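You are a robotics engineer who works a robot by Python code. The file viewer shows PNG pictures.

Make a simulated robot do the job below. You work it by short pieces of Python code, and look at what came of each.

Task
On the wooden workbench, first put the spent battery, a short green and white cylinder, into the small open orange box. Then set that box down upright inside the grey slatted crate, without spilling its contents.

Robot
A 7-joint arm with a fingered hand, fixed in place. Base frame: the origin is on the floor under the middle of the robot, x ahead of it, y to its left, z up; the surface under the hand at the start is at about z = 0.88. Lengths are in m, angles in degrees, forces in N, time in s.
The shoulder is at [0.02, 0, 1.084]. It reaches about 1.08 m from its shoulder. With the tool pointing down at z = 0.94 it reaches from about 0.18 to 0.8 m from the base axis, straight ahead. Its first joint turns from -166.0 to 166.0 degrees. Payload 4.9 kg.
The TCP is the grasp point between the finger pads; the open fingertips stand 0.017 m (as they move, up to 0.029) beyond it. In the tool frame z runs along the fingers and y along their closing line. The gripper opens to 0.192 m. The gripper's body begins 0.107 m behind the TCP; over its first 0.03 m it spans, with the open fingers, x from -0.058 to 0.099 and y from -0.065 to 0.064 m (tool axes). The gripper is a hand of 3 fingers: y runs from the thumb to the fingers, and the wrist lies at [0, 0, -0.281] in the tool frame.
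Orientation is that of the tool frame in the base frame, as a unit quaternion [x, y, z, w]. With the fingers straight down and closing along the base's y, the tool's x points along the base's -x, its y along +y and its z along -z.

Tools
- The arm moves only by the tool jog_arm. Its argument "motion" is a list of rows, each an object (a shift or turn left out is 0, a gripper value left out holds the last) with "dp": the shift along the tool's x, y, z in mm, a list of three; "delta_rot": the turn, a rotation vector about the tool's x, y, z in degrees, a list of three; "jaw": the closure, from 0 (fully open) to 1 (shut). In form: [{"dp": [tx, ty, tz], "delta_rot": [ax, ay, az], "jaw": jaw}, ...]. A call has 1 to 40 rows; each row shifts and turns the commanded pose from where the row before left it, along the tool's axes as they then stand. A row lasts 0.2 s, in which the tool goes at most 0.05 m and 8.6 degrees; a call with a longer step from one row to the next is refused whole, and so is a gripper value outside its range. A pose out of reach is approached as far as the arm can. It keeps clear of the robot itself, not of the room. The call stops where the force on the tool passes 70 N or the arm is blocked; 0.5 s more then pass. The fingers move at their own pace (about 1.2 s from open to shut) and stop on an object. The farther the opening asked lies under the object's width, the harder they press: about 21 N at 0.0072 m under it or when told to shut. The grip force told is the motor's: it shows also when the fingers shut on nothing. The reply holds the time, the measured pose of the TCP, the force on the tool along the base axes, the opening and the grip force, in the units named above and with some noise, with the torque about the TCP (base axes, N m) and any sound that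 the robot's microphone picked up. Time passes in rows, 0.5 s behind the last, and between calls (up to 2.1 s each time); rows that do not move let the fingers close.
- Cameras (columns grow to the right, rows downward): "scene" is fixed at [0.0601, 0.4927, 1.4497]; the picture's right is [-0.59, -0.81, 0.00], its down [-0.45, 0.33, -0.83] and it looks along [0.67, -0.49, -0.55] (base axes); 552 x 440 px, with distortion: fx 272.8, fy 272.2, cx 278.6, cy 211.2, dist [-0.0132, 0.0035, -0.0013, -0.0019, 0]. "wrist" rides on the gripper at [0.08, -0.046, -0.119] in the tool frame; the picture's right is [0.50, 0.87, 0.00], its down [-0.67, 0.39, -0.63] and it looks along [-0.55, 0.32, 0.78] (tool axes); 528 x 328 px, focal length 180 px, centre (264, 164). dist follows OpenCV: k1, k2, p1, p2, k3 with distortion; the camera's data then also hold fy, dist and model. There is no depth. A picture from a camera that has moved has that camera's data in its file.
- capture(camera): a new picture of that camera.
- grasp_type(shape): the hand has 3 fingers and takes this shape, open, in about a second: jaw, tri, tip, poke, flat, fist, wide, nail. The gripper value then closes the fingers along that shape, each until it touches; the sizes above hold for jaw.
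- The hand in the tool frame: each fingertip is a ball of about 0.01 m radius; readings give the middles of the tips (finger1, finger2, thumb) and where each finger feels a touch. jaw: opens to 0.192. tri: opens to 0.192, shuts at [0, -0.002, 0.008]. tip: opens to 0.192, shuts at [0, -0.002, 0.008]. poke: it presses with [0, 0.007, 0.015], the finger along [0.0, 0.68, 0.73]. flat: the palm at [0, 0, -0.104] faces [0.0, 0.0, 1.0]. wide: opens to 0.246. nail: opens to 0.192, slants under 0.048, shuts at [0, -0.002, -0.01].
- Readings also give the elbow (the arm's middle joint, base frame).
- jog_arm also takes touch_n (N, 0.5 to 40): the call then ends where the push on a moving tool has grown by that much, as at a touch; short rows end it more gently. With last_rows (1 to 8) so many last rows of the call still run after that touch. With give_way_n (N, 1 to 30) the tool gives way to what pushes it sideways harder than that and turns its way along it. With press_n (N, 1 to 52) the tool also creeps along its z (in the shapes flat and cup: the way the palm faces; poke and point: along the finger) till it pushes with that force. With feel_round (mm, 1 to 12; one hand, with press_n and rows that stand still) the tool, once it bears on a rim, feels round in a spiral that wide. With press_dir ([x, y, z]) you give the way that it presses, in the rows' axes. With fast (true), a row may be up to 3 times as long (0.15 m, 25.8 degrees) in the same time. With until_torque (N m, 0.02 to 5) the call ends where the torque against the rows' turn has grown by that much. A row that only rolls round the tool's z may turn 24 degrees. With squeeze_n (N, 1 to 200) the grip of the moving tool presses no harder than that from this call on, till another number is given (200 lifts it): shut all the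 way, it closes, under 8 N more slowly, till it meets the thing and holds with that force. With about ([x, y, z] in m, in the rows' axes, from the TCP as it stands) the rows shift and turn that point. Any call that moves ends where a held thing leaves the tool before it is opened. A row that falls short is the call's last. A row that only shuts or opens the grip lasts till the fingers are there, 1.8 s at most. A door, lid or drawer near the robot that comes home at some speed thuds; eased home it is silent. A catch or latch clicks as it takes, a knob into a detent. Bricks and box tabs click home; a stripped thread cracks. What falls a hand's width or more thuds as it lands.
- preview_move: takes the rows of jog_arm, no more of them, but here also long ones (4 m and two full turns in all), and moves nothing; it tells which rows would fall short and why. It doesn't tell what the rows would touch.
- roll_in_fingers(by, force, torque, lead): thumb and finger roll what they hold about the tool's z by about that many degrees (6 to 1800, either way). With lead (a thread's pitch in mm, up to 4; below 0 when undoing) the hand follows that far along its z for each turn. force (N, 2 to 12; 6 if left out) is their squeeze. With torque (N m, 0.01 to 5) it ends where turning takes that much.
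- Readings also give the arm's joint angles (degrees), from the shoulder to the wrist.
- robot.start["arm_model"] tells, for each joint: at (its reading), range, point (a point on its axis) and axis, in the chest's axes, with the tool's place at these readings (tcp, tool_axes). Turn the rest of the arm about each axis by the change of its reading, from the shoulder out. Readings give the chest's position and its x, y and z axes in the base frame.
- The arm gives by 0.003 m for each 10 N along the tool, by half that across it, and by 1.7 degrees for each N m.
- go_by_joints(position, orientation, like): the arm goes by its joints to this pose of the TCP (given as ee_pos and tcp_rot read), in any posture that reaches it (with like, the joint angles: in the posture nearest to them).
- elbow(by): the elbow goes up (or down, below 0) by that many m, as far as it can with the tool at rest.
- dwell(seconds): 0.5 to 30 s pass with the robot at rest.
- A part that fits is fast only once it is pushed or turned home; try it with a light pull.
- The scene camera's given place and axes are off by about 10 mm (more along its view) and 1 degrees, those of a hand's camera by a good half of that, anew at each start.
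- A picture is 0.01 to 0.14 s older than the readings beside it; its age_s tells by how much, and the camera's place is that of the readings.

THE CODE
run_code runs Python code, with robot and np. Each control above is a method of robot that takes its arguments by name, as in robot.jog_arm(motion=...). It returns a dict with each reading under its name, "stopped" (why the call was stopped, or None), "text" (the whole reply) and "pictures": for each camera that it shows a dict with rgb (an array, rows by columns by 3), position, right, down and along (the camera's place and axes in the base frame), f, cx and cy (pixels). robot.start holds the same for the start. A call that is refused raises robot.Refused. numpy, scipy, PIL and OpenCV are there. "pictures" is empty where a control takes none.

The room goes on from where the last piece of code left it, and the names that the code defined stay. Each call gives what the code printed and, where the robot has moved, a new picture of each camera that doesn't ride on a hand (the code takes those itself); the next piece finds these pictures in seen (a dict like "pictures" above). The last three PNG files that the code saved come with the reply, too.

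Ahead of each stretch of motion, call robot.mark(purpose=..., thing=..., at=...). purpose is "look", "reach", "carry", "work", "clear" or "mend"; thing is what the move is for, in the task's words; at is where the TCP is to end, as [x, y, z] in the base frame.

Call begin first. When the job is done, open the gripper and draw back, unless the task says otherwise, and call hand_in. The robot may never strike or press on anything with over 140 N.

Request:
begin()

```text
The code runs in /workdir/runs/start0.
clock: 0.0
ee_pos: [0.5613, 0.1108, 1.2396]
tcp_rot: [0.0, 1.0, 0.0, 0.0]
ft_force: [0.3, -0.4, -0.1]
moment: [0.03, -0.01, 0.01]
width: 0.192
grip_force: 0.1
shape: jaw
fingertips: [[0.091, 0.0536, 0.0073], [-0.0916, 0.0532, 0.0077], [0.0001, -0.1064, 0.0079]]
joint angles: [-18.6, 22.2, -13.1, 73.0, 0.0, 97.9, -71.4]
elbow: [0.1483, 0.0432, 1.4234]
chest position: [0.0007, 0.0007, 1.0838]
chest axes: [[1.0, -0.0004, -0.0001], [0.0004, 1.0, -0.0001], [0.0001, 0.0001, 1.0]]
at 0 s; pictures: scene
```

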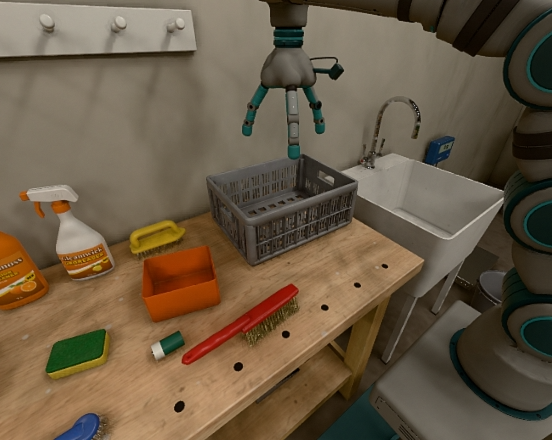

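```python
import numpy as np, cv2
from PIL import Image
print(robot.start.keys())
print({k:v for k,v in robot.start.items() if k not in ('pictures',)})
s=robot.capture(camera='scene'); w=robot.capture(camera='wrist')
S=s['pictures']['scene']; W=w['pictures']['wrist']
print({k:v for k,v in S.items() if k!='rgb'})
print({k:v for k,v in W.items() if k!='rgb'})
def up(im,name,k=3,box=None):
    a=im['rgb'] if isinstance(im,dict) else im
    if box: a=a[box[1]:box[3],box[0]:box[2]]
    Image.fromarray(cv2.resize(np.ascontiguousarray(a),None,fx=k,fy=k,interpolation=cv2.INTER_CUBIC)).save(name)
up(S,'s0.png',3); up(W,'w0.png',3)
S0=S;W0=W
```

```text
dict_keys(['stopped', 'text', 'clock', 'ee_pos', 'tcp_rot', 'ft_force', 'moment', 'width', 'grip_force', 'shape', 'fingertips', 'joint angles', 'elbow', 'chest position', 'chest axes', 'pictures', 'arm_model'])
{'stopped': None, 'text': 'clock: 0.0\nee_pos: [0.5613, 0.1108, 1.2396]\ntcp_rot: [0.0, 1.0, 0.0, 0.0]\nft_force: [0.3, -0.4, -0.1]\nmoment: [0.03, -0.01, 0.01]\nwidth: 0.192\ngrip_force: 0.1\nshape: jaw\nfingertips: [[0.091, 0.0536, 0.0073], [-0.0916, 0.0532, 0.0077], [0.0001, -0.1064, 0.0079]]\njoint angles: [-18.6, 22.2, -13.1, 73.0, 0.0, 97.9, -71.4]\nelbow: [0.1483, 0.0432, 1.4234]\nchest position: [0.0007, 0.0007, 1.0838]\nchest axes: [[1.0, -0.0004, -0.0001], [0.0004, 1.0, -0.0001], [0.0001, 0.0001, 1.0]]', 'clock': 0.0, 'ee_pos': [0.5613, 0.1108, 1.2396], 'tcp_rot': [0.0, 1.0, 0.0, 0.0], 'ft_force': [0.3, -0.4, -0.1], 'moment': [0.03, -0.01, 0.01], 'width': 0.192, 'grip_force': 0.1, 'shape': 'jaw', 'fingertips': [[0.091, 0.0536, 0.0073], [-0.0916, 0.0532, 0.0077], [0.0001, -0.1064, 0.0079]], 'joint angles': [-18.6, 22.2, -13.1, 73.0, 0.0, 97.9, -71.4], 'elbow': [0.1483, 0.0432, 1.4234], 'chest position': [0.0007, 0.0007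, 1.0838], 'chest axes': [[1.0, -0.0004, -0.0001], [0.0004, 1.0, -0.0001], [0.0001, 0.0001, 1.0]], 'arm_model': {'at': [-18.64, 22.17, -13.07, 73.02, 0.01, 97.87, -71.36], 'range': [[-164.0, 164.0], [-84.0, 118.0], [-26.0, 95.0], [2.0, 147.0], [-164.0, 164.0], [-115.0, 115.0], [-172.0, 172.0]], 'point': [[0.0199, 0.0, -0.1732], [0.0199, -0.0001, 0.0002], [0.0846, 0.0217, 0.1677], [0.1488, 0.0434, 0.3401], [0.2701, 0.0843, 0.3978], [0.5608, 0.1103, 0.4371], [0.5608, 0.1104, 0.3671]], 'axis': [[0.0001, 0.0001, -1.0], [-0.3196, 0.9476, 0.0], [-0.3196, 0.9476, 0.0], [-0.3196, 0.9476, 0.0], [0.9386, 0.3166, 0.1372], [-0.3196, 0.9476, 0.0002], [0.0002, 0.0003, -1.0]], 'slides': [False, False, False, False, False, False, False], 'tcp': [0.5609, 0.1104, 0.1559], 'tool_axes': [[-1.0, 0.0, -0.0002], [0.0, 1.0, 0.0003], [0.0002, 0.0003, -1.0]]}}
{'position': array([0.0601, 0.4927, 1.4497]), 'right': array([-0.587 , -0.8096,  0.    ]), 'down': array([-0.4493,  0.3258, -0.8319]), 'along': array([ 0.6735, -0.4883, -0.5549]), 'f': 272.8, 'cx': 278.6, 'cy': 211.2, 'fy': 272.2, 'dist': array([-0.0132,  0.0035, -0.0013, -0.0019,  0.    ]), 'model': 'radial', 'age_s': 0.059}
{'position': array([0.4805, 0.0654, 1.3576]), 'right': array([-4.991e-01,  8.666e-01,  6.000e-04]), 'down': array([0.6719, 0.3864, 0.6318]), 'along': array([ 0.5473,  0.3158, -0.7751]), 'f': 179.7, 'cx': 264.0, 'cy': 164.0, 'age_s': 0.018}
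at 0 s; pictures: s0.png, w0.png
```

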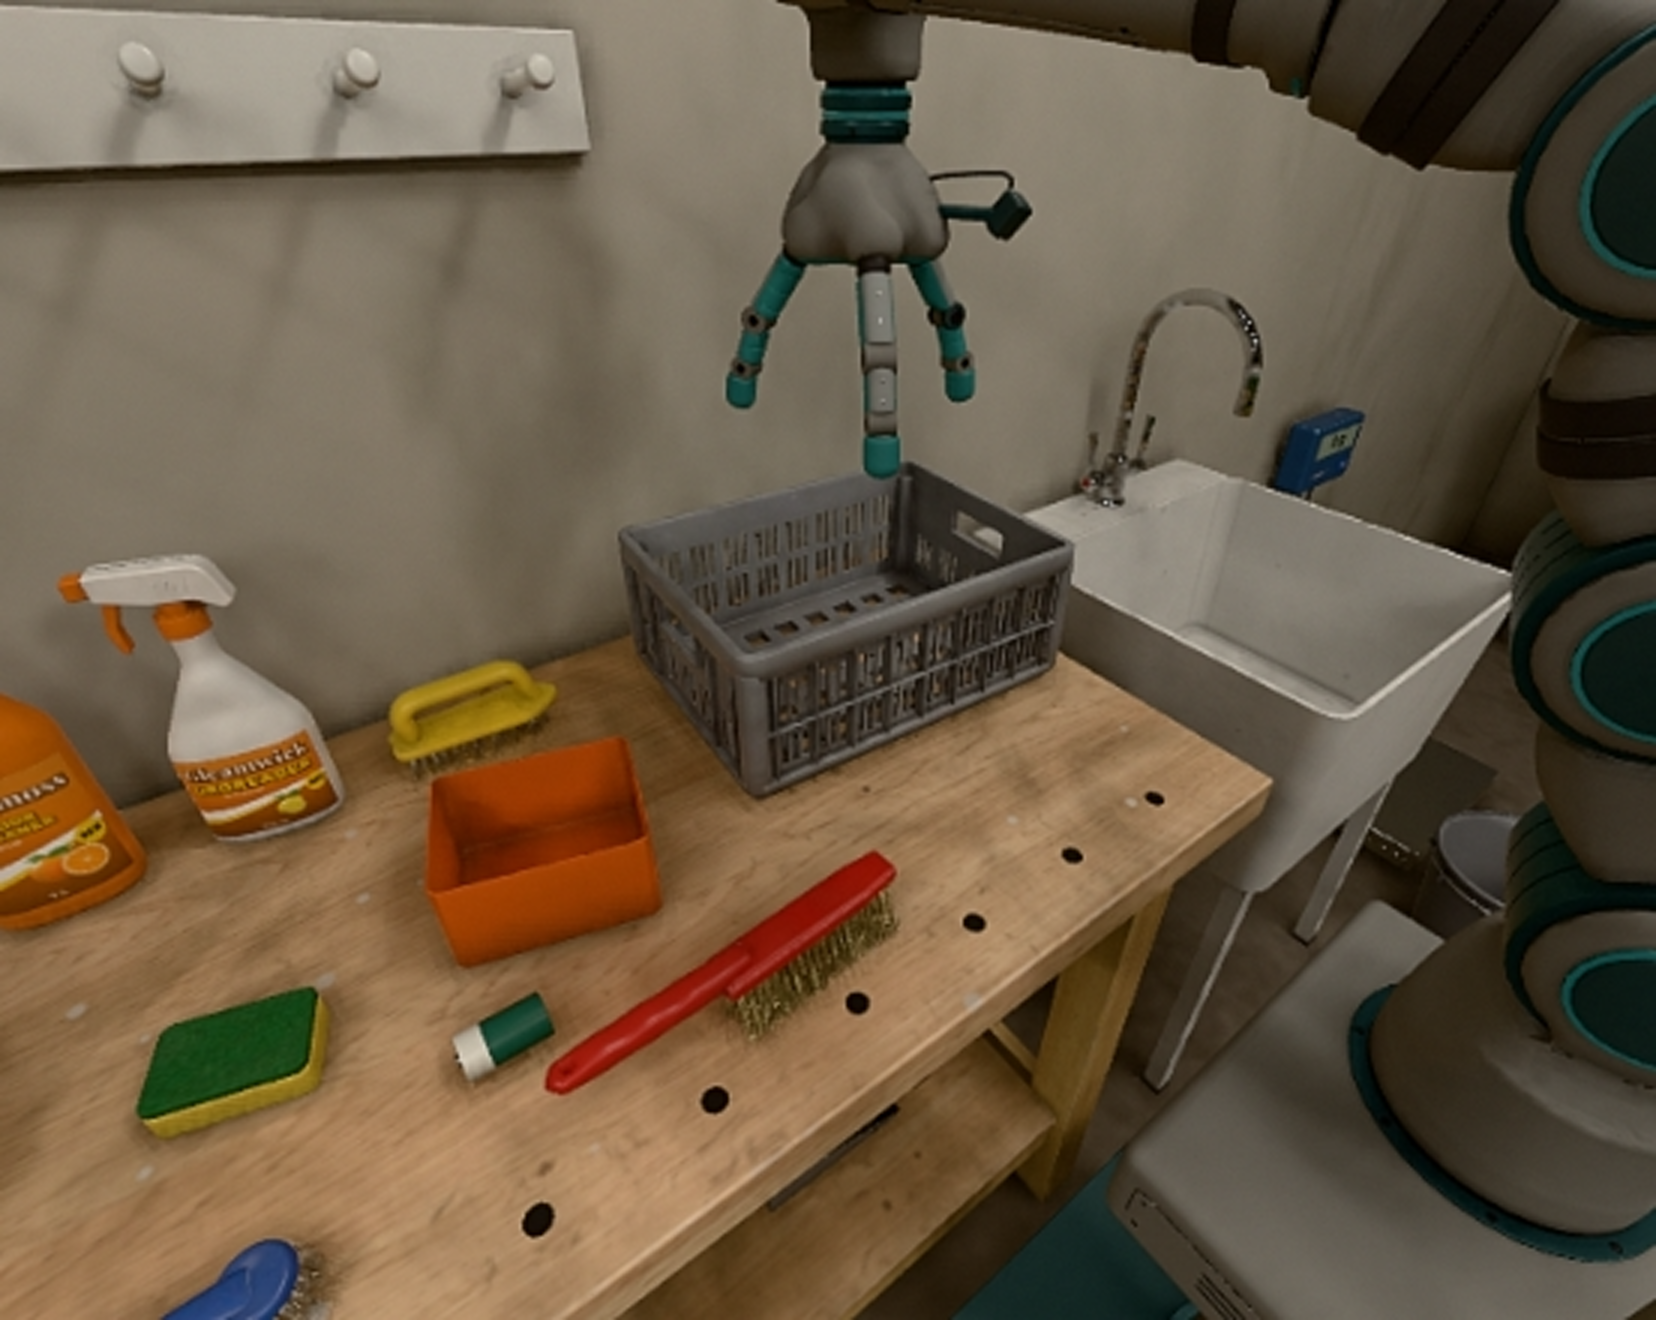

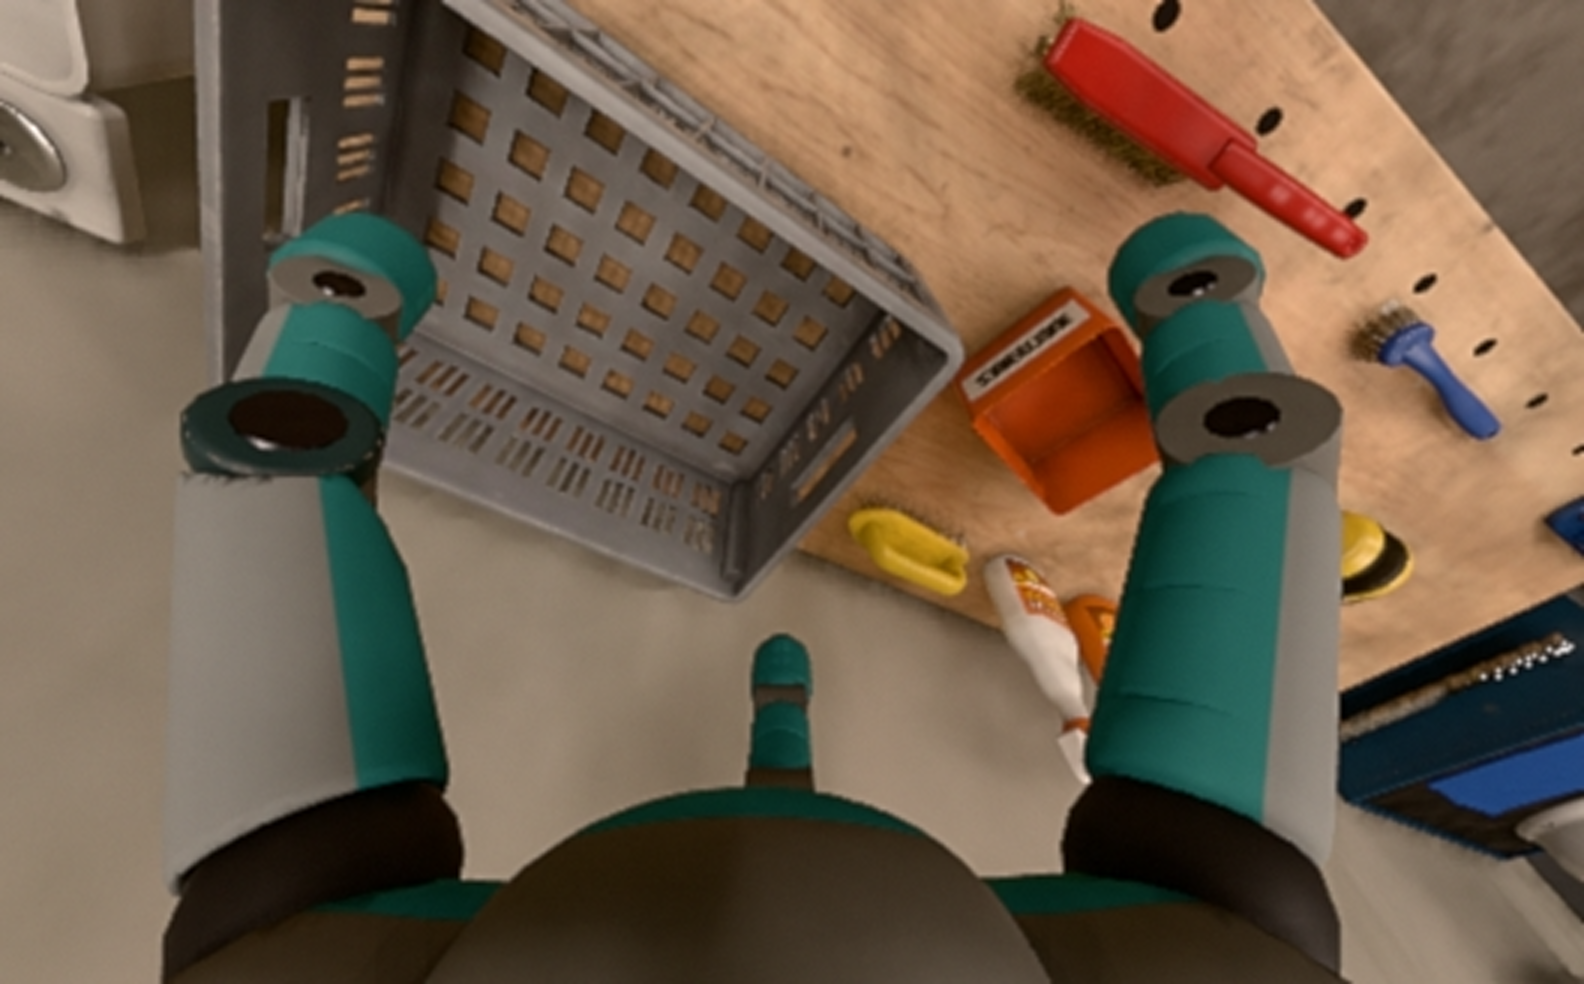

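```python
def ray(c,u,v):
    K=np.array([[c['f'],0,c['cx']],[0,c.get('fy',c['f']),c['cy']],[0,0,1.]])
    d=np.array(c.get('dist',np.zeros(5)),float)
    x,y=cv2.undistortPoints(np.array([[[u,v]]],float),K,d)[0,0]
    r=x*np.array(c['right'])+y*np.array(c['down'])+np.array(c['along'])
    return np.array(c['position']),r/np.linalg.norm(r)
def onz(c,u,v,z):
    p,r=ray(c,u,v); return p+r*(z-p[2])/r[2]
def proj(c,P):
    P=np.atleast_2d(P)-np.array(c['position'])
    Q=np.stack([P@c['right'],P@c['down'],P@c['along']],1)
    K=np.array([[c['f'],0,c['cx']],[0,c.get('fy',c['f']),c['cy']],[0,0,1.]])
    d=np.array(c.get('dist',np.zeros(5)),float)
    return cv2.projectPoints(Q.reshape(-1,1,3),np.zeros(3),np.zeros(3),K,d)[0].reshape(-1,2)
def tri(*obs):
    A=np.zeros((3,3));b=np.zeros(3);R=[]
    for c,u,v in obs:
        p,r=ray(c,u,v);M=np.eye(3)-np.outer(r,r);A+=M;b+=M@p;R.append((p,M))
    X=np.linalg.solve(A,b)
    return X,[float(np.linalg.norm(M@(X-p))) for p,M in R]
def zoom(im,name,box,k=8,step=10):
    a=im['rgb'][box[1]:box[3],box[0]:box[2]]
    b=cv2.resize(np.ascontiguousarray(a),None,fx=k,fy=k,interpolation=cv2.INTER_CUBIC)
    for x in range((box[0]//step+1)*step,box[2],step):
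        X=int((x-box[0]+.5)*k);cv2.line(b,(X,0),(X,8),(255,255,0),1);cv2.putText(b,str(x),(X-12,20),0,.4,(255,255,0),1)
    for y in range((box[1]//step+1)*step,box[3],step):
        Y=int((y-box[1]+.5)*k);cv2.line(b,(0,Y),(8,Y),(255,255,0),1);cv2.putText(b,str(y),(10,Y+4),0,.4,(255,255,0),1)
    Image.fromarray(b).save(name)
def avgcap(cam,n=6):
    L=[robot.capture(camera=cam)['pictures'][cam] for i in range(n)]
    c=dict(L[-1]); c['rgb']=np.mean([l['rgb'].astype(float) for l in L],0).astype(np.uint8); return c
S0=avgcap('scene');W0=avgcap('wrist')
zoom(S0,'a.png',(120,230,260,380),8)
zoom(S0,'b.png',(195,140,370,280),7)
zoom(W0,'c.png',(300,0,480,190),6)
```

```text
at 0 s; pictures: a.png, b.png, c.png
```

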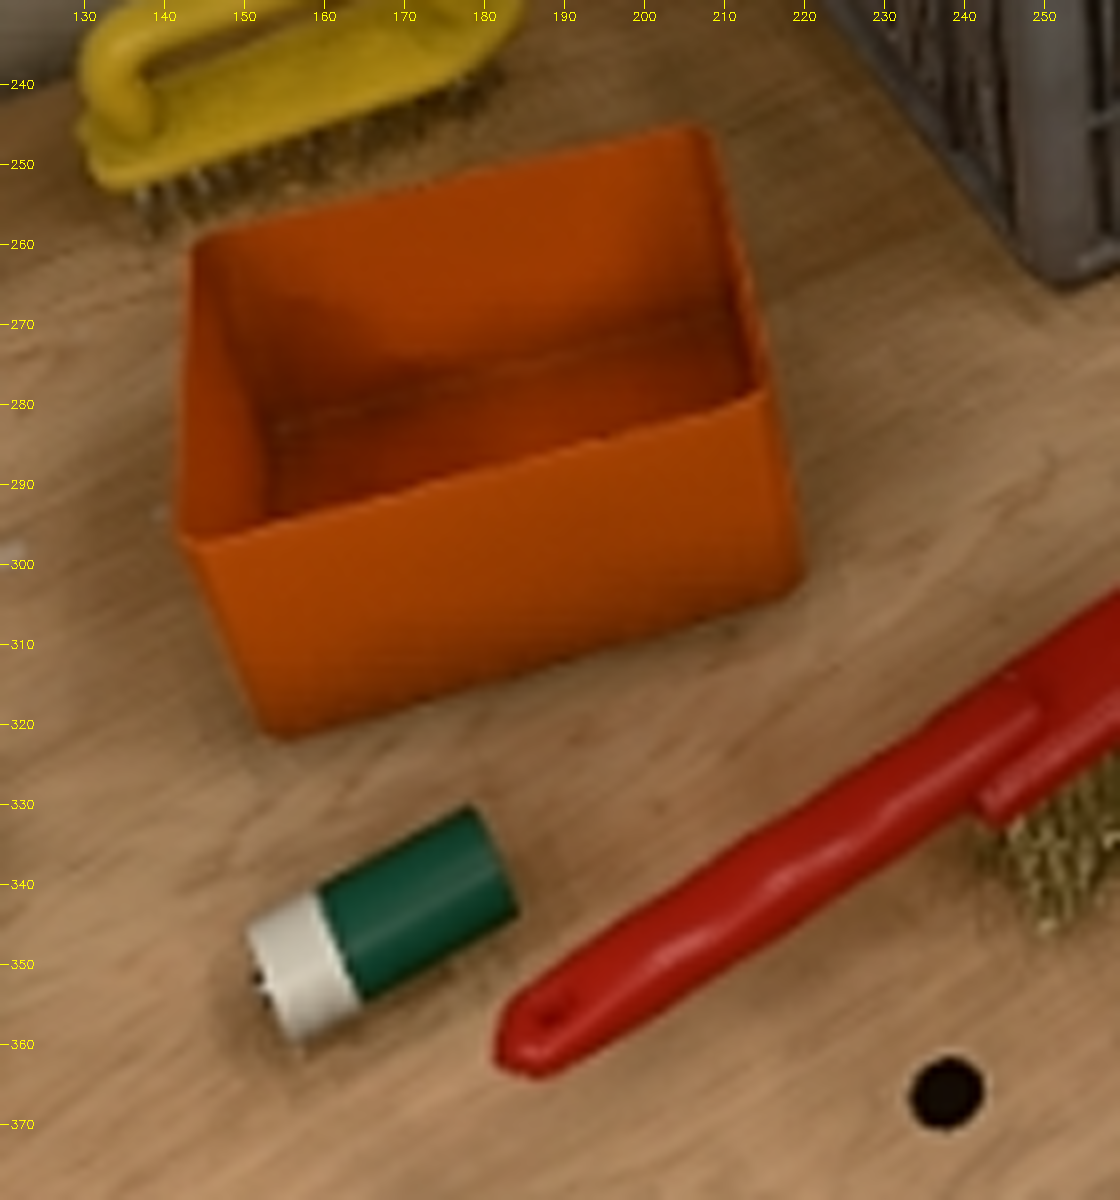

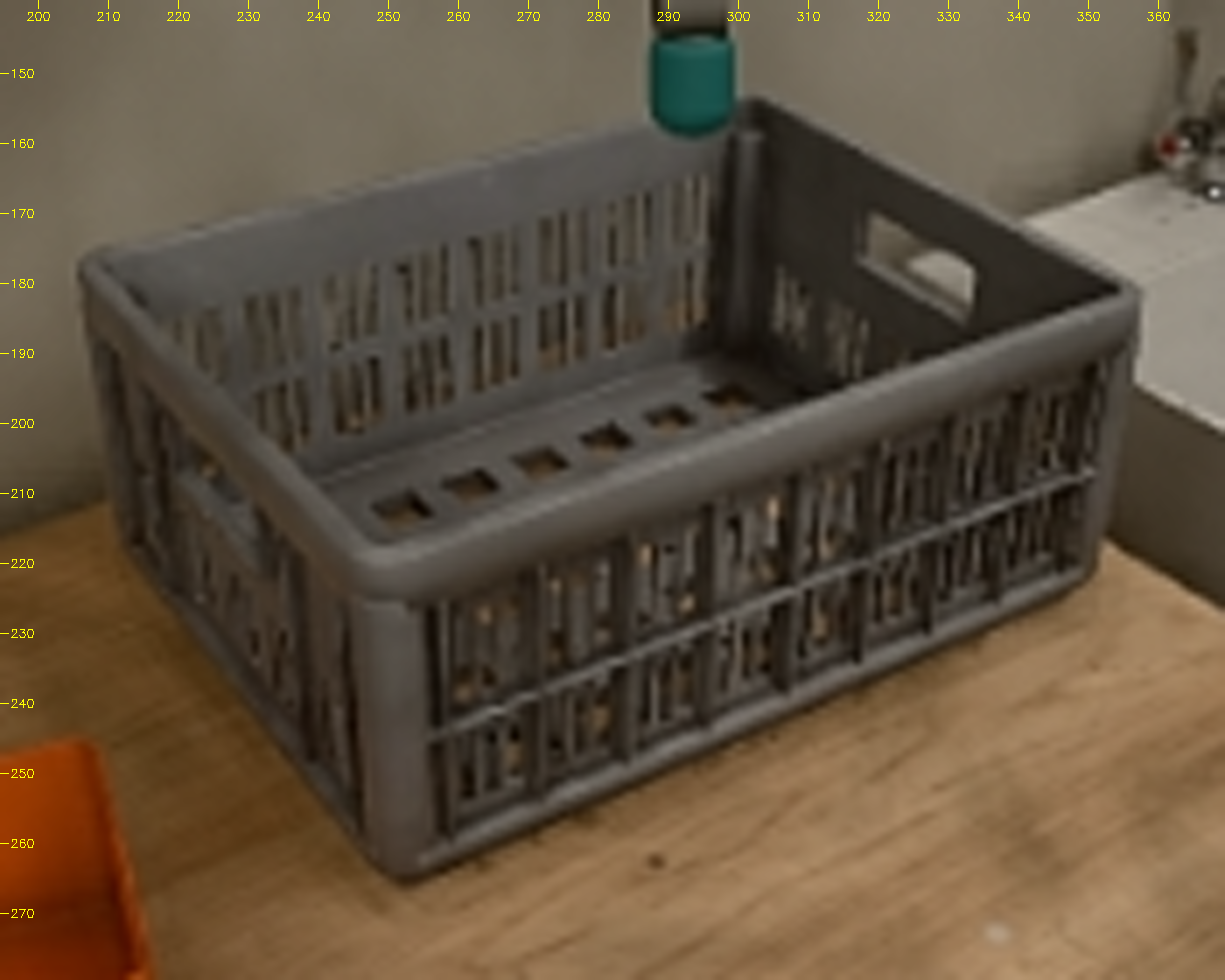

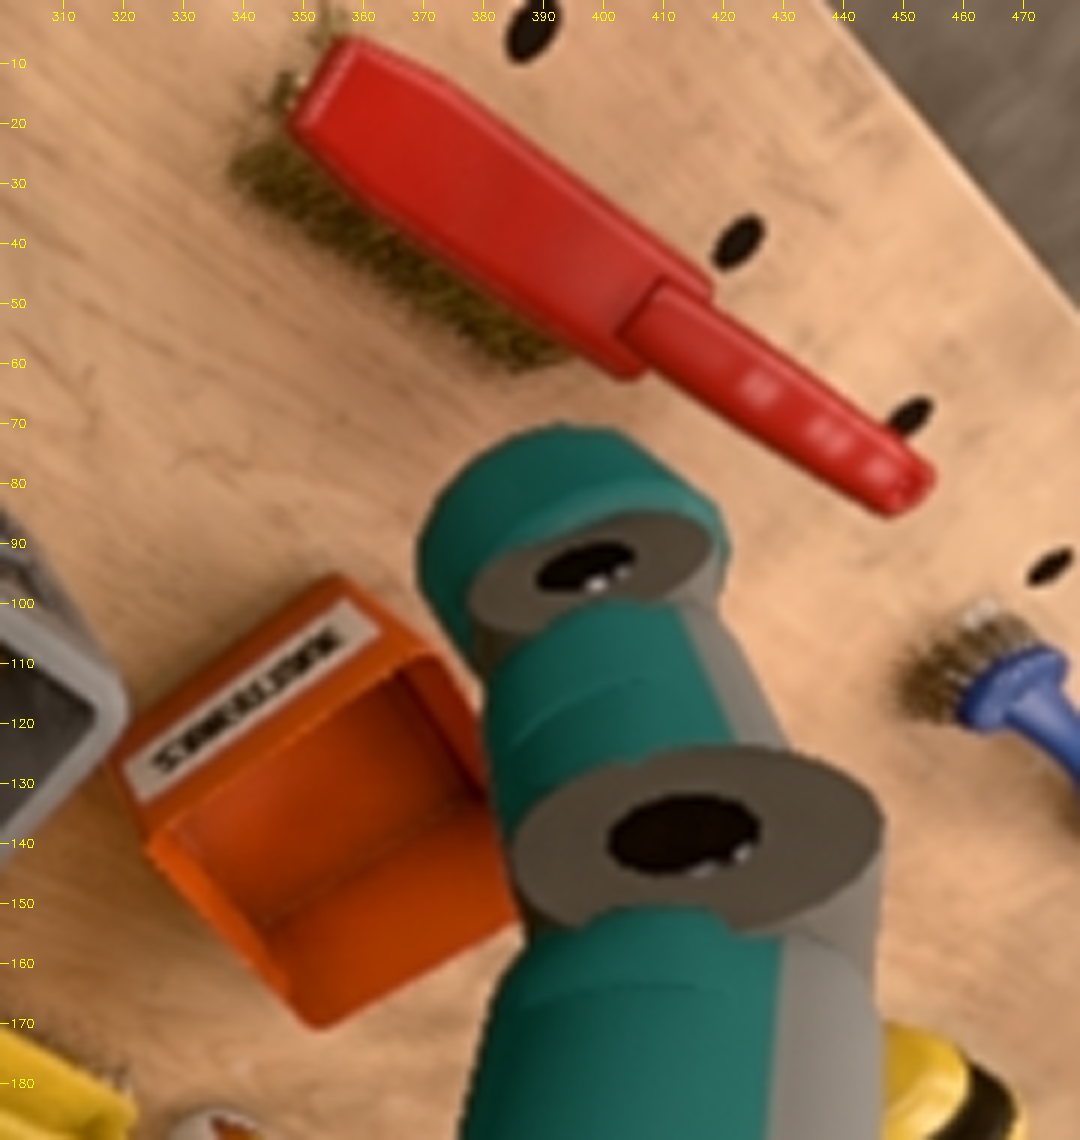

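```python
np.set_printoptions(precision=4,suppress=True)
for n,a,b in [('box NR top',(216,278.5),(372,108.5)),('box FR top',(207.5,245),(323.5,141)),('box FL top',(143.5,259.5),(352.5,171)),('box NR bot',(220,302.5),(355.5,95)),
  ('brush tip',(184,360.5),(452,82)),('knot',(288.2,262.5),(282,50.3)),('crate NL top',(247,221),(319,117)),('crate FL top',(207,177),(244.5,199))]:
    print(n,tri((S0,*a),(W0,*b)))
sh=[(384.5,266),(357,285),(324.3,307.3),(285.5,334),(238,366.3),(179,406.3)]
wh=[(388,4.5),(422.5,39.7),(451,69),(474.5,94),(495,115.5),(512,133)]
for h in sh: print('S',onz(S0,*h,.88))
for h in wh: print('W',onz(W0,*h,.88))
print('bat',onz(S0,153,351.5,.893),onz(S0,181.5,337,.893))
```

```text
box NR top (array([0.4973, 0.3526, 0.9709]), [0.0012728150104523548, 0.0012728150104524627])
box FR top (array([0.6174, 0.319 , 0.9699]), [0.003331500330221671, 0.0033315003302215812])
box FL top (array([0.6581, 0.4697, 0.9657]), [0.00744874391463684, 0.007448743914636839])
box NR bot (array([0.4987, 0.3521, 0.8819]), [0.002552302054082087, 0.0025523020540821266])
brush tip (array([0.3723, 0.4774, 0.9422]), [0.0031087058881034946, 0.0031087058881035315])
knot (array([0.5105, 0.13  , 0.8839]), [0.001236748864343035, 0.0012367488643428898])
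crate NL top (array([0.5559, 0.2275, 1.0461]), [0.003755980458411887, 0.0037559804584118266])
crate FL top (array([0.8367, 0.2109, 1.0477]), [0.005956826693022577, 0.005956826693022771])
S [ 0.3385 -0.0888  0.88  ]
S [0.3383 0.031  0.88  ]
S [0.3386 0.1514 0.88  ]
S [0.3381 0.2717 0.88  ]
S [0.3381 0.3928 0.88  ]
S [0.3378 0.5144 0.88  ]
W [0.3398 0.2695 0.88  ]
W [0.3395 0.3858 0.88  ]
W [0.3395 0.502  0.88  ]
W [0.3405 0.6178 0.88  ]
W [0.3412 0.7354 0.88  ]
W [0.3413 0.8468 0.88  ]
bat [0.4617 0.5235 0.893 ] [0.4588 0.4642 0.893 ]
at 0 s; pictures: none, as the robot has not moved
```

```python
from scipy.spatial.transform import Rotation as Rot
def pose(r): return np.array(r['ee_pos']),Rot.from_quat(r['tcp_rot']).as_matrix()
p0,R0=pose(robot.start)
tips=np.array(robot.start['fingertips'])@R0.T+p0
print(proj(S0,tips),proj(W0,tips))
zoom(S0,'a.png',(230,20,350,170),8)
zoom(W0,'b.png',(40,0,300,260),5,20)
```

```text
[[290.8178 157.2614]
 [245.7419 134.2819]
 [318.1072 132.0119]] [[396.884   94.1048]
 [263.4571 224.0692]
 [127.2456  92.2721]]
at 0 s; pictures: a.png, b.png
```

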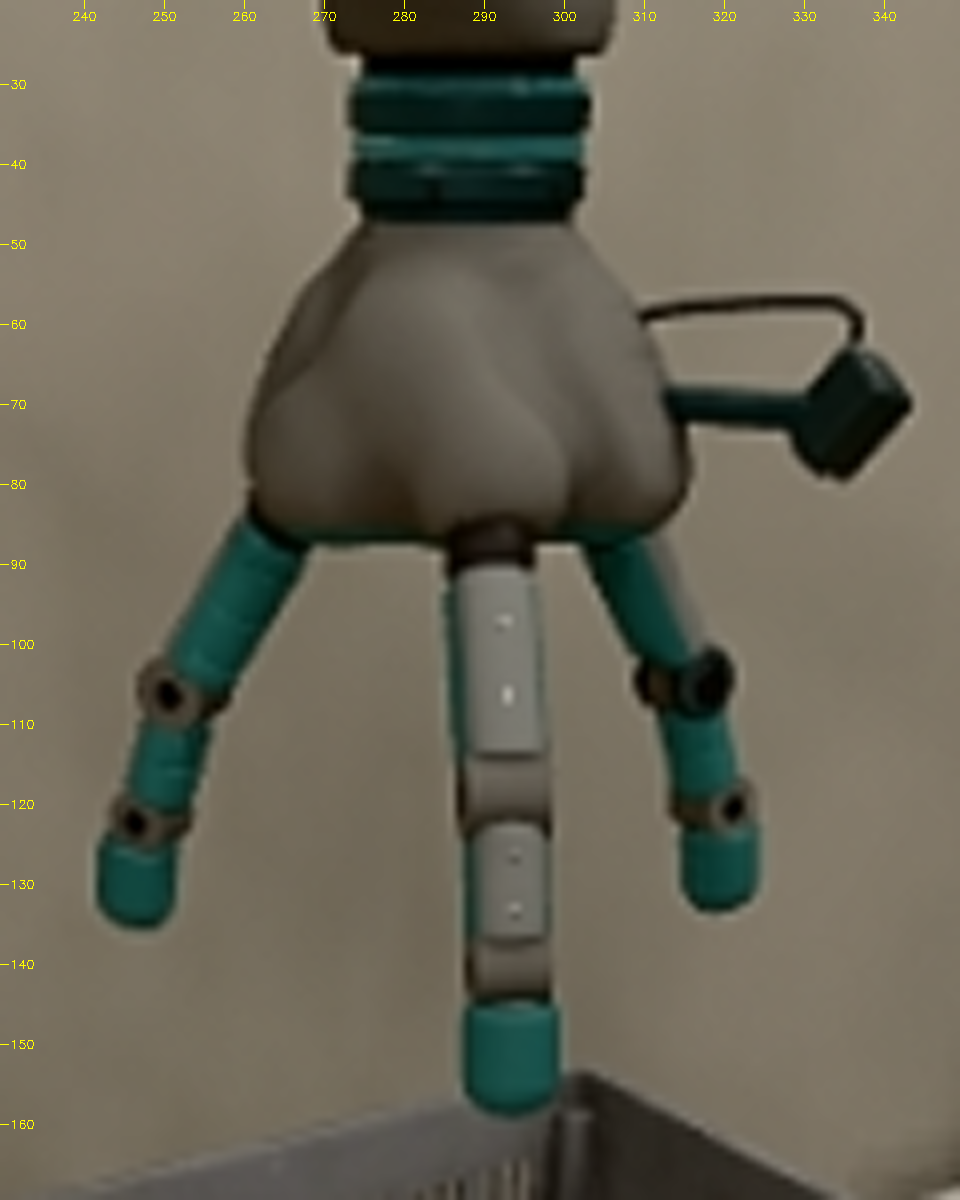

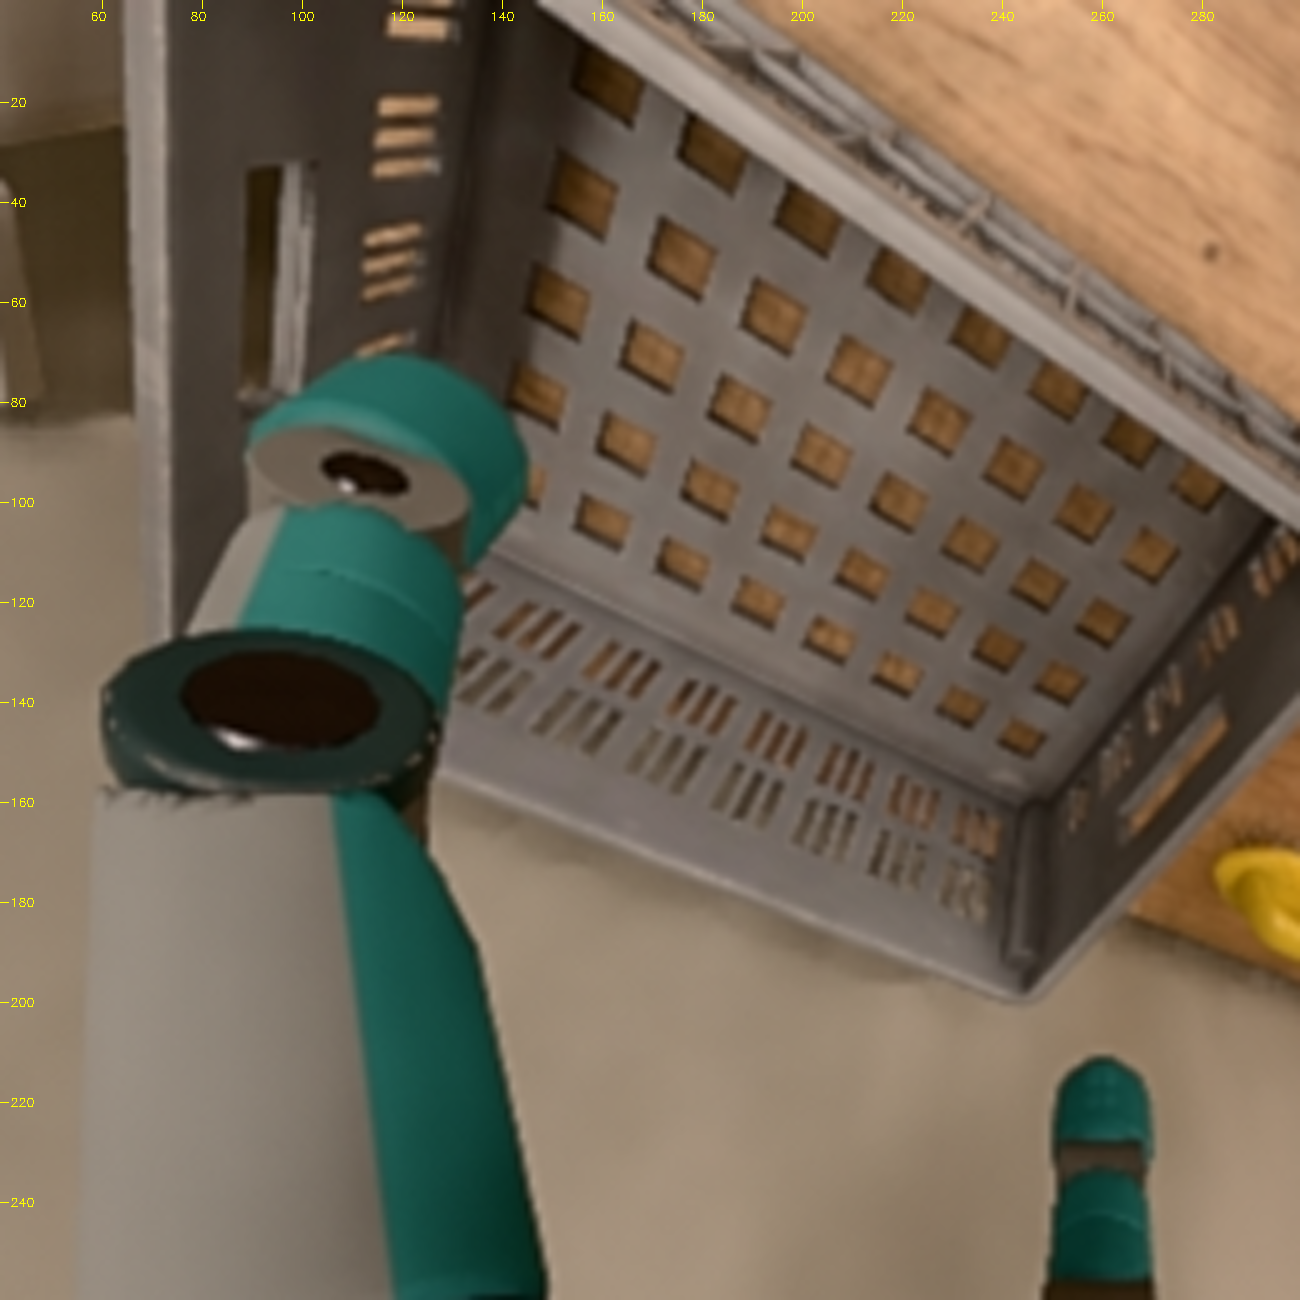

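```python
from scipy.optimize import least_squares
def blob(c,u,v,rad=8):
    g=c['rgb'].astype(float)[...,0]
    x0,x1,y0,y1=max(int(u)-rad,0),min(int(u)+rad+1,g.shape[1]),max(int(v)-rad,0),min(int(v)+rad+1,g.shape[0])
    a=g[y0:y1,x0:x1]; bg=np.percentile(a,75); lo=a.min()
    w=np.clip((bg-a)/(bg-lo)-.2,0,.6)
    Y,X=np.mgrid[y0:y1,x0:x1]
    return (float((w*X).sum()/w.sum()),float((w*Y).sum()/w.sum()))
shc=[blob(S0,*h) for h in sh]; whc=[blob(W0,*h) for h in wh]
print(shc,whc)
def corr(c,d):
    R=np.stack([c['right'],c['down'],c['along']],1)
    R2=R@Rot.from_rotvec(d[3:]).as_matrix()
    e=dict(c); e['position']=np.array(c['position'])+R@d[:3]; e['right'],e['down'],e['along']=R2.T
    return e
views={'S':('s',S0),'W0':('w',W0)}
obs=[]  # view, point, (u,v), sigma
for i,h in enumerate(shc): obs.append(('S','h%d'%i,h,.3))
for i,h in zip([3,4,5,6,7,8],whc):
    if i in (3,5): obs.append(('W0','h%d'%i,wh[i-3],.7))
    else: obs.append(('W0','h%d'%i,h,.3))
for n,a,b in [('bNR',(216,278.5),(372,108.5)),('bFR',(207.5,245),(323.5,141)),('bFL',(143.5,259.5),(352.5,171)),('bNRb',(220,302.5),(355.5,95)),('brush',(184,360.5),(452,82)),('cNL',(247,221),(319,117)),('cFL',(207,177),(244.5,199))]:
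    obs+= [('S',n,a,1.),('W0',n,b,1.)]
obs+=[('S','knot',(288.2,262.5),.4),('W0','knot',(281.8,50),.4)]
known=[('S',tips[0],(293.3,153.3),.5),('S',tips[1],(246.5,130.5),.5),('S',tips[2],(319.4,128.5),.5),('W0',tips[1],(260,220.5),1.)]
def BA(verbose=True):
    names=sorted({o[1] for o in obs if not o[1].startswith('h')})
    init=[]
    for n in names:
        oo=[(views[o[0]][1],*o[2]) for o in obs if o[1]==n]
        init.append(tri(*oo)[0] if len(oo)>1 else onz(*oo[0],.88))
    x0=np.r_[np.zeros(12),[.338,-.089,0,.12,.88],np.ravel(init)]
    def unpack(x):
        C={k:corr(c,x[:6] if t=='s' else x[6:12]) for k,(t,c) in views.items()}
        P={n:x[17+3*i:20+3*i] for i,n in enumerate(names)}
        for i in range(12): P['h%d'%i]=np.array([x[12]+i*x[14],x[13]+i*x[15],x[16]])
        return C,P
    def f(x):
        C,P=unpack(x); r=[]
        for v,n,uv,s in obs: r+=list((proj(C[v],P[n])[0]-uv)/s)
        for v,X,uv,s in known: r+=list((proj(C[v],X)[0]-uv)/s)
        r+=list(x[:3]/[.007,.007,.012])+list(x[3:6]/.012)+list(x[6:9]/.004)+list(x[9:12]/.008)+[(x[16]-.88)/.004]
        for n in names:
            if n.startswith('knot'): r.append((P[n][2]-x[16])/.0003)
        return np.array(r)
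    s=least_squares(f,x0,loss='soft_l1',x_scale=.01)
    C,P=unpack(s.x)
    if verbose:
        print('cost',s.cost,'scene',s.x[:6],'wrist',s.x[6:12],'holes',s.x[12:17])
        for n in names: print(n,P[n])
        print(np.round(s.fun,1))
    return s.x,C,P
X,C,P=BA()
Sc=C['S']
print('bat',onz(Sc,153,351.5,X[16]+.016),onz(Sc,181.5,337,X[16]+.016))
# finger2 geometry in its radial plane
n=R0@np.array([.5,.866,0]); rad=R0@np.array([-.866,.5,0])
for nm,uv in [('base',(266,82)),('knuckle',(252.7,106)),('j2',(248,122.3)),('tip',(246.5,130.5))]:
    p,r=ray(Sc,*uv); q=p+r*((p0-p)@n)/(r@n)-p0; print(nm,q@rad,-q[2])
```

```text
[(384.41215839375343, 265.69882877858333), (356.9434159690921, 284.691403734707), (324.2509387467731, 307.15882421966677), (285.3036332179931, 333.89999038831223), (237.89796207189357, 366.2394565525049), (178.96982446298765, 406.20075731014657)] [(388.23593750000003, 4.542057291666667), (422.5021978021978, 40.07497341368309), (451.1627979924717, 69.10858427436219), (474.33167536091224, 94.36000242630111), (494.4624424329046, 115.29450531999363), (512.0239590602466, 133.24912770411723)]
cost 5.397924415195142 scene [-0.0068  0.0063  0.0065 -0.0012  0.0059 -0.0018] wrist [ 0.0025  0.0022 -0.0033 -0.0043  0.0078  0.0043] holes [ 0.336  -0.0787 -0.      0.1188  0.8814]
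bFL [0.6528 0.4736 0.9691]
bFR [0.6136 0.325  0.9701]
bNR [0.493  0.3588 0.9727]
bNRb [0.4943 0.358  0.8853]
brush [0.368  0.4812 0.9495]
cFL [0.8355 0.2158 1.0448]
cNL [0.5533 0.2342 1.0434]
knot [0.5078 0.1361 0.8814]
[ 0.2 -0.3 -0.3  0.1  0.   0.1 -0.2  0.1 -0.3  0.2  0.4 -0.1  0.1 -0.3
 -0.3 -0.  -0.4  0.8  0.3 -0.3  0.4 -0.  -0.3  0.4 -0.8 -0.4 -0.1 -0.9
 -0.3 -0.2 -0.  -0.4  0.3  0.3  0.   0.6 -0.2 -0.1 -0.  -0.3  0.1  0.1
  0.   0.1  0.4  0.2  0.   0.3  0.   0.   0.   0.   0.1  0.   0.   0.1
 -0.9 -0.2  0.4  0.   0.6  0.1  0.3  0.1 -1.   0.9  0.5 -0.1  0.5 -0.2
  0.6  0.5 -0.8 -0.5  1.   0.5  0.4 -0. ]
bat [0.4545 0.5239 0.8974] [0.4517 0.4661 0.8974]
base 0.050333568095625746 -0.10573236767952321
knuckle 0.08599849226117107 -0.05225661855949881
j2 0.10104594630374678 -0.01294529987860149
tip 0.10663900581644956 0.007780945812908113
at 0 s; pictures: none, as the robot has not moved
```

```python
from scipy.interpolate import PchipInterpolator
RD=Rot.from_quat([0,1,0,0])
def Ryaw(a): return (Rot.from_euler('z',a,degrees=True)*RD).as_matrix()
last=robot.start
def yaw_of(R): return np.degrees(np.arctan2(-R[0,1],R[1,1]))
def plan(wps,vmax=.04,jaw=None,start=None,nmin=3,smooth=.04):
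    # wps: list of (pos,yaw); rounded corners, eased speed. jaw=(from,to,s0,s1)
    p,R=pose(start or last)
    pts=np.array([np.r_[p,yaw_of(R)]]+[np.r_[w[0],w[1]] for w in wps])
    sc=np.array([1,1,1,.005])
    d=np.r_[0,np.cumsum(np.linalg.norm(np.diff(pts,axis=0)*sc,axis=1))]
    s=np.linspace(0,d[-1],600); Q=np.stack([np.interp(s,d,pts[:,i]) for i in range(4)],1)
    k=min(int(smooth/(s[1]-s[0])),200)
    if len(wps)>1 and k>1:
        E=np.r_[2*Q[0]-Q[k:0:-1],Q,2*Q[-1]-Q[-2:-k-2:-1]]
        Q=np.stack([np.convolve(E[:,i],np.ones(2*k+1)/(2*k+1),'valid') for i in range(4)],1)
    s=np.r_[0,np.cumsum(np.linalg.norm(np.diff(Q,axis=0)*sc,axis=1))]
    n=max(nmin,int(np.ceil(s[-1]/vmax))+3)
    v=np.minimum(1,np.minimum(np.arange(1,n+1),np.arange(n,0,-1))/3.5); t=np.cumsum(v)/v.sum()
    T=np.stack([np.interp(t*s[-1],s,Q[:,i]) for i in range(4)],1)
    rows=[];pc,Rc=p,R
    for q,tt in zip(T,t):
        Rn=Ryaw(q[3])
        row={'dp':[float(x) for x in Rc.T@(q[:3]-pc)*1000],'delta_rot':[float(x) for x in Rot.from_matrix(Rc.T@Rn).as_rotvec(degrees=True)]}
        if jaw is not None: row['jaw']=float(jaw[0]+(jaw[1]-jaw[0])*np.clip((tt-jaw[2])/(jaw[3]-jaw[2]),0,1))
        rows.append(row);pc,Rc=q[:3],Rn
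    return rows,T
def go(rows,**k):
    global last
    last=robot.jog_arm(motion=rows,**k); print(last['text']); return last
tgt=[.453,.485,1.01]
rows,T=plan([([.47,.43,1.13],0),(tgt,0)],vmax=.045,jaw=(0,.6,.05,.8))
pv=robot.preview_move(motion=rows); print(pv['text']); print(T)
```

```text
every row is in reach
fingertips at the last pose, as now bent (base frame): [[0.362, 0.537, 1.002], [0.544, 0.537, 1.002], [0.453, 0.378, 1.002]]
[[0.5582 0.1217 1.2358 0.    ]
 [0.5519 0.1436 1.2283 0.    ]
 [0.5426 0.1763 1.2171 0.    ]
 [0.5316 0.2146 1.204  0.    ]
 [0.5207 0.2528 1.1908 0.    ]
 [0.5098 0.291  1.1777 0.    ]
 [0.4988 0.3292 1.1646 0.    ]
 [0.4879 0.3675 1.1515 0.    ]
 [0.477  0.4054 1.1376 0.    ]
 [0.468  0.4363 1.1115 0.    ]
 [0.4622 0.4553 1.0747 0.    ]
 [0.4576 0.4702 1.0424 0.    ]
 [0.4545 0.4801 1.0208 0.    ]
 [0.453  0.485  1.01   0.    ]]
at 0 s; pictures: scene
```

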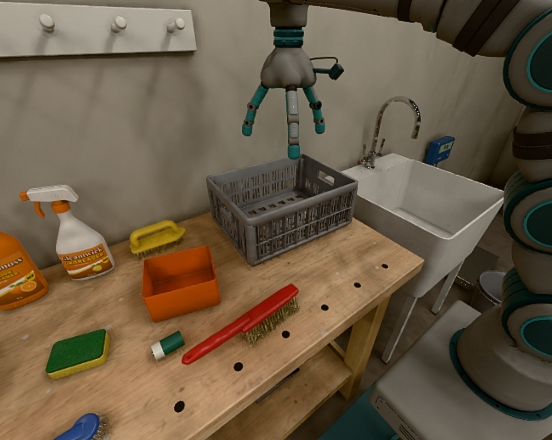

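```python
robot.mark(purpose='reach',thing='spent battery',at=tgt)
go(rows)
S1=avgcap('scene');W1=avgcap('wrist'); r1=last
up(W1,'a.png',3); zoom(S1,'b.png',(80,140,280,390),5)
```

```text
clock: 3.3
ee_pos: [0.4533, 0.4827, 1.0113]
tcp_rot: [0.0, 1.0, -0.001, 0.0]
ft_force: [-0.7, -0.3, 0.3]
moment: [-0.01, 0.0, 0.01]
width: 0.0768
grip_force: 0.2
shape: jaw
fingertips: [[0.0405, 0.0244, 0.0073], [-0.0406, 0.0241, 0.0079], [-0.0001, -0.0483, 0.0077]]
joint angles: [-54.2, 33.7, -1.9, 73.7, 0.0, 74.6, -35.7]
elbow: [0.1523, 0.1846, 1.3682]
joints allow a turn about the tool's z of: [200.0, -130.0]
chest position: [0.0007, 0.0007, 1.0838]
chest axes: [[1.0, -0.0004, -0.0001], [0.0004, 1.0, -0.0001], [0.0001, 0.0001, 1.0]]
at 3 s; pictures: scene, a.png, b.png
```

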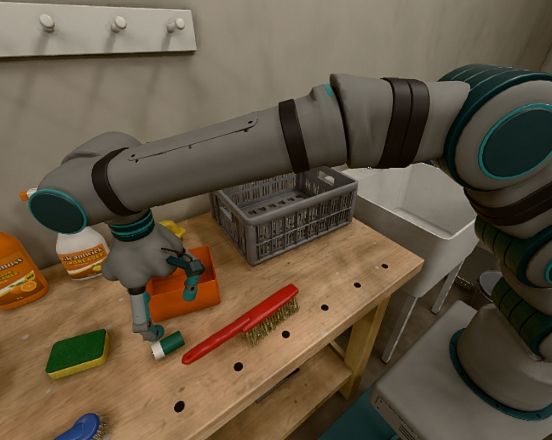

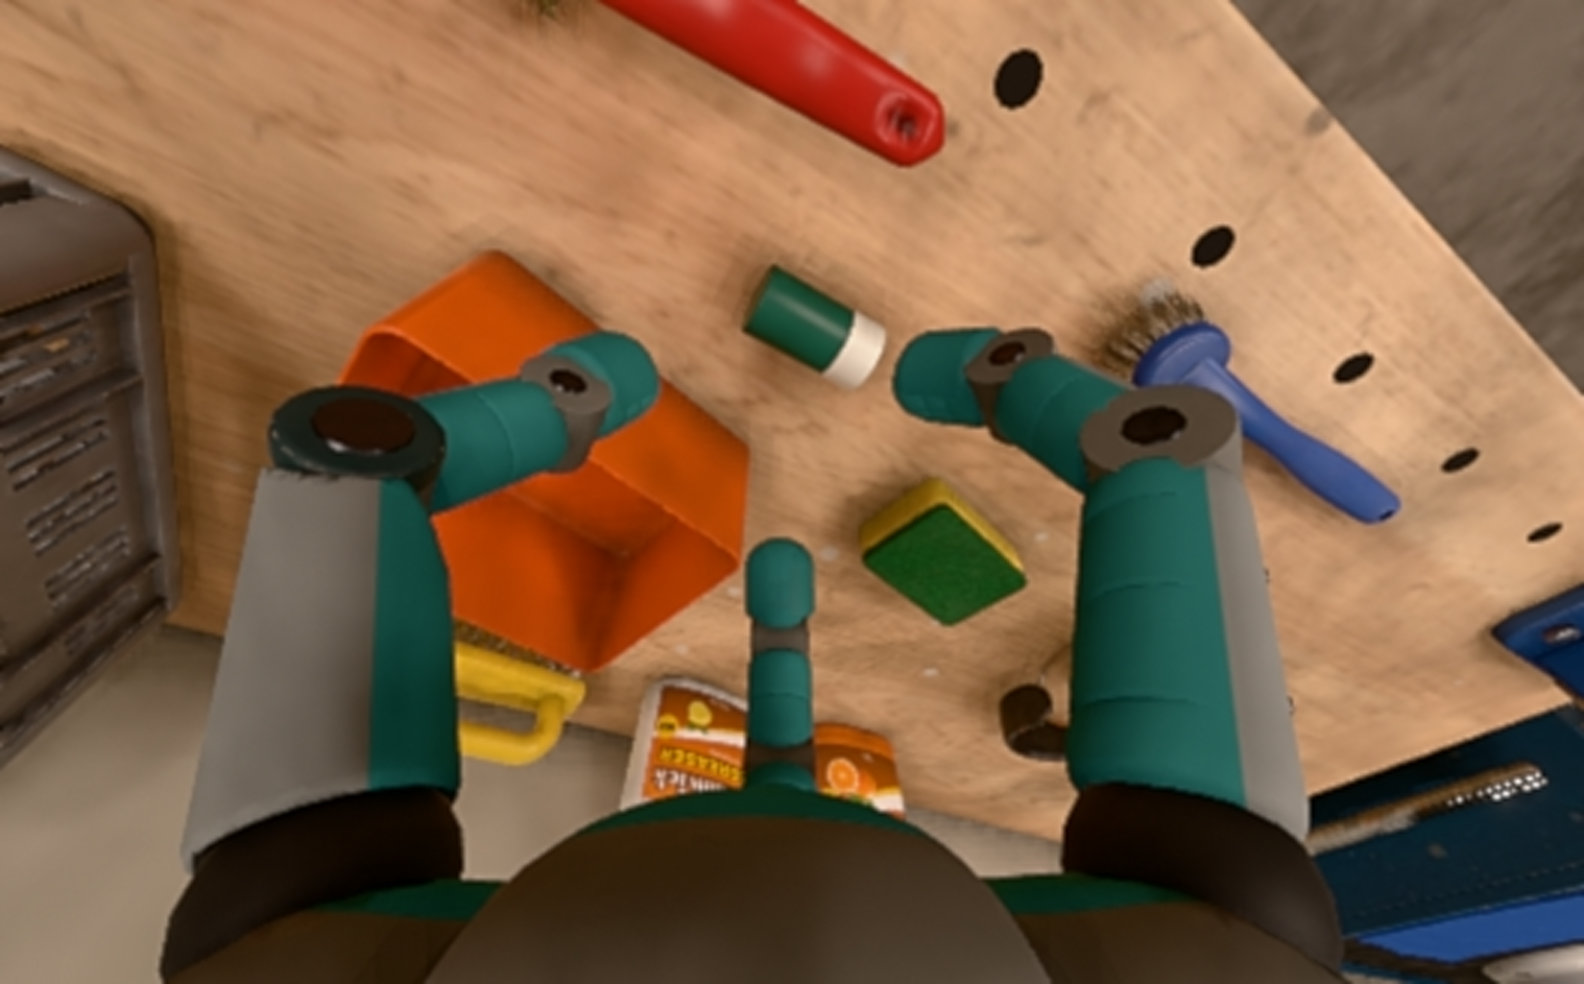

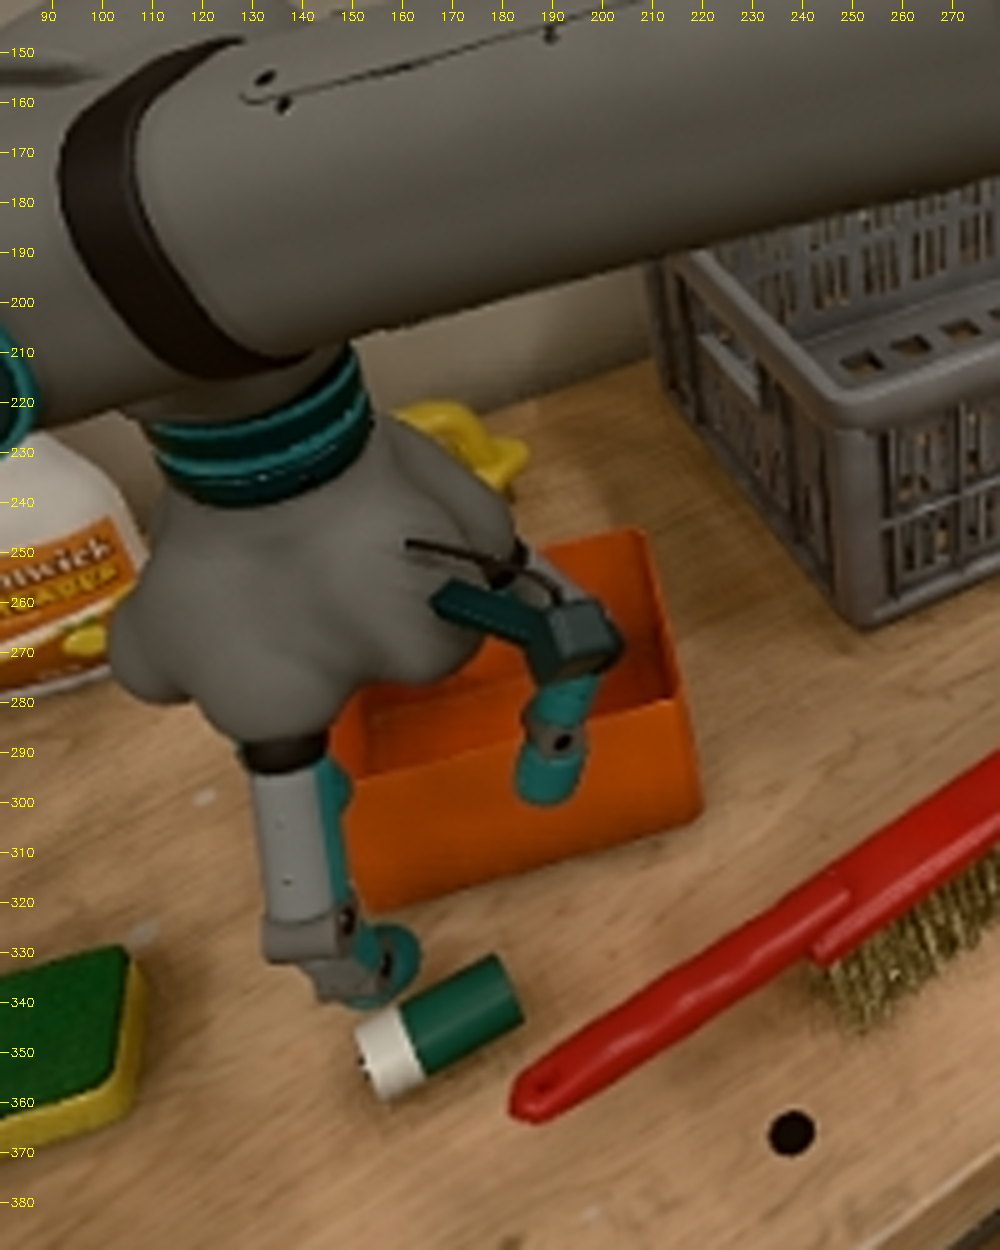

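```python
zoom(W1,'a.png',(230,70,320,145),12,5); zoom(W1,'b.png',(100,70,290,240),6); zoom(S1,'c.png',(140,270,210,370),12,5)
```

```text
at 3 s; pictures: a.png, b.png, c.png
```

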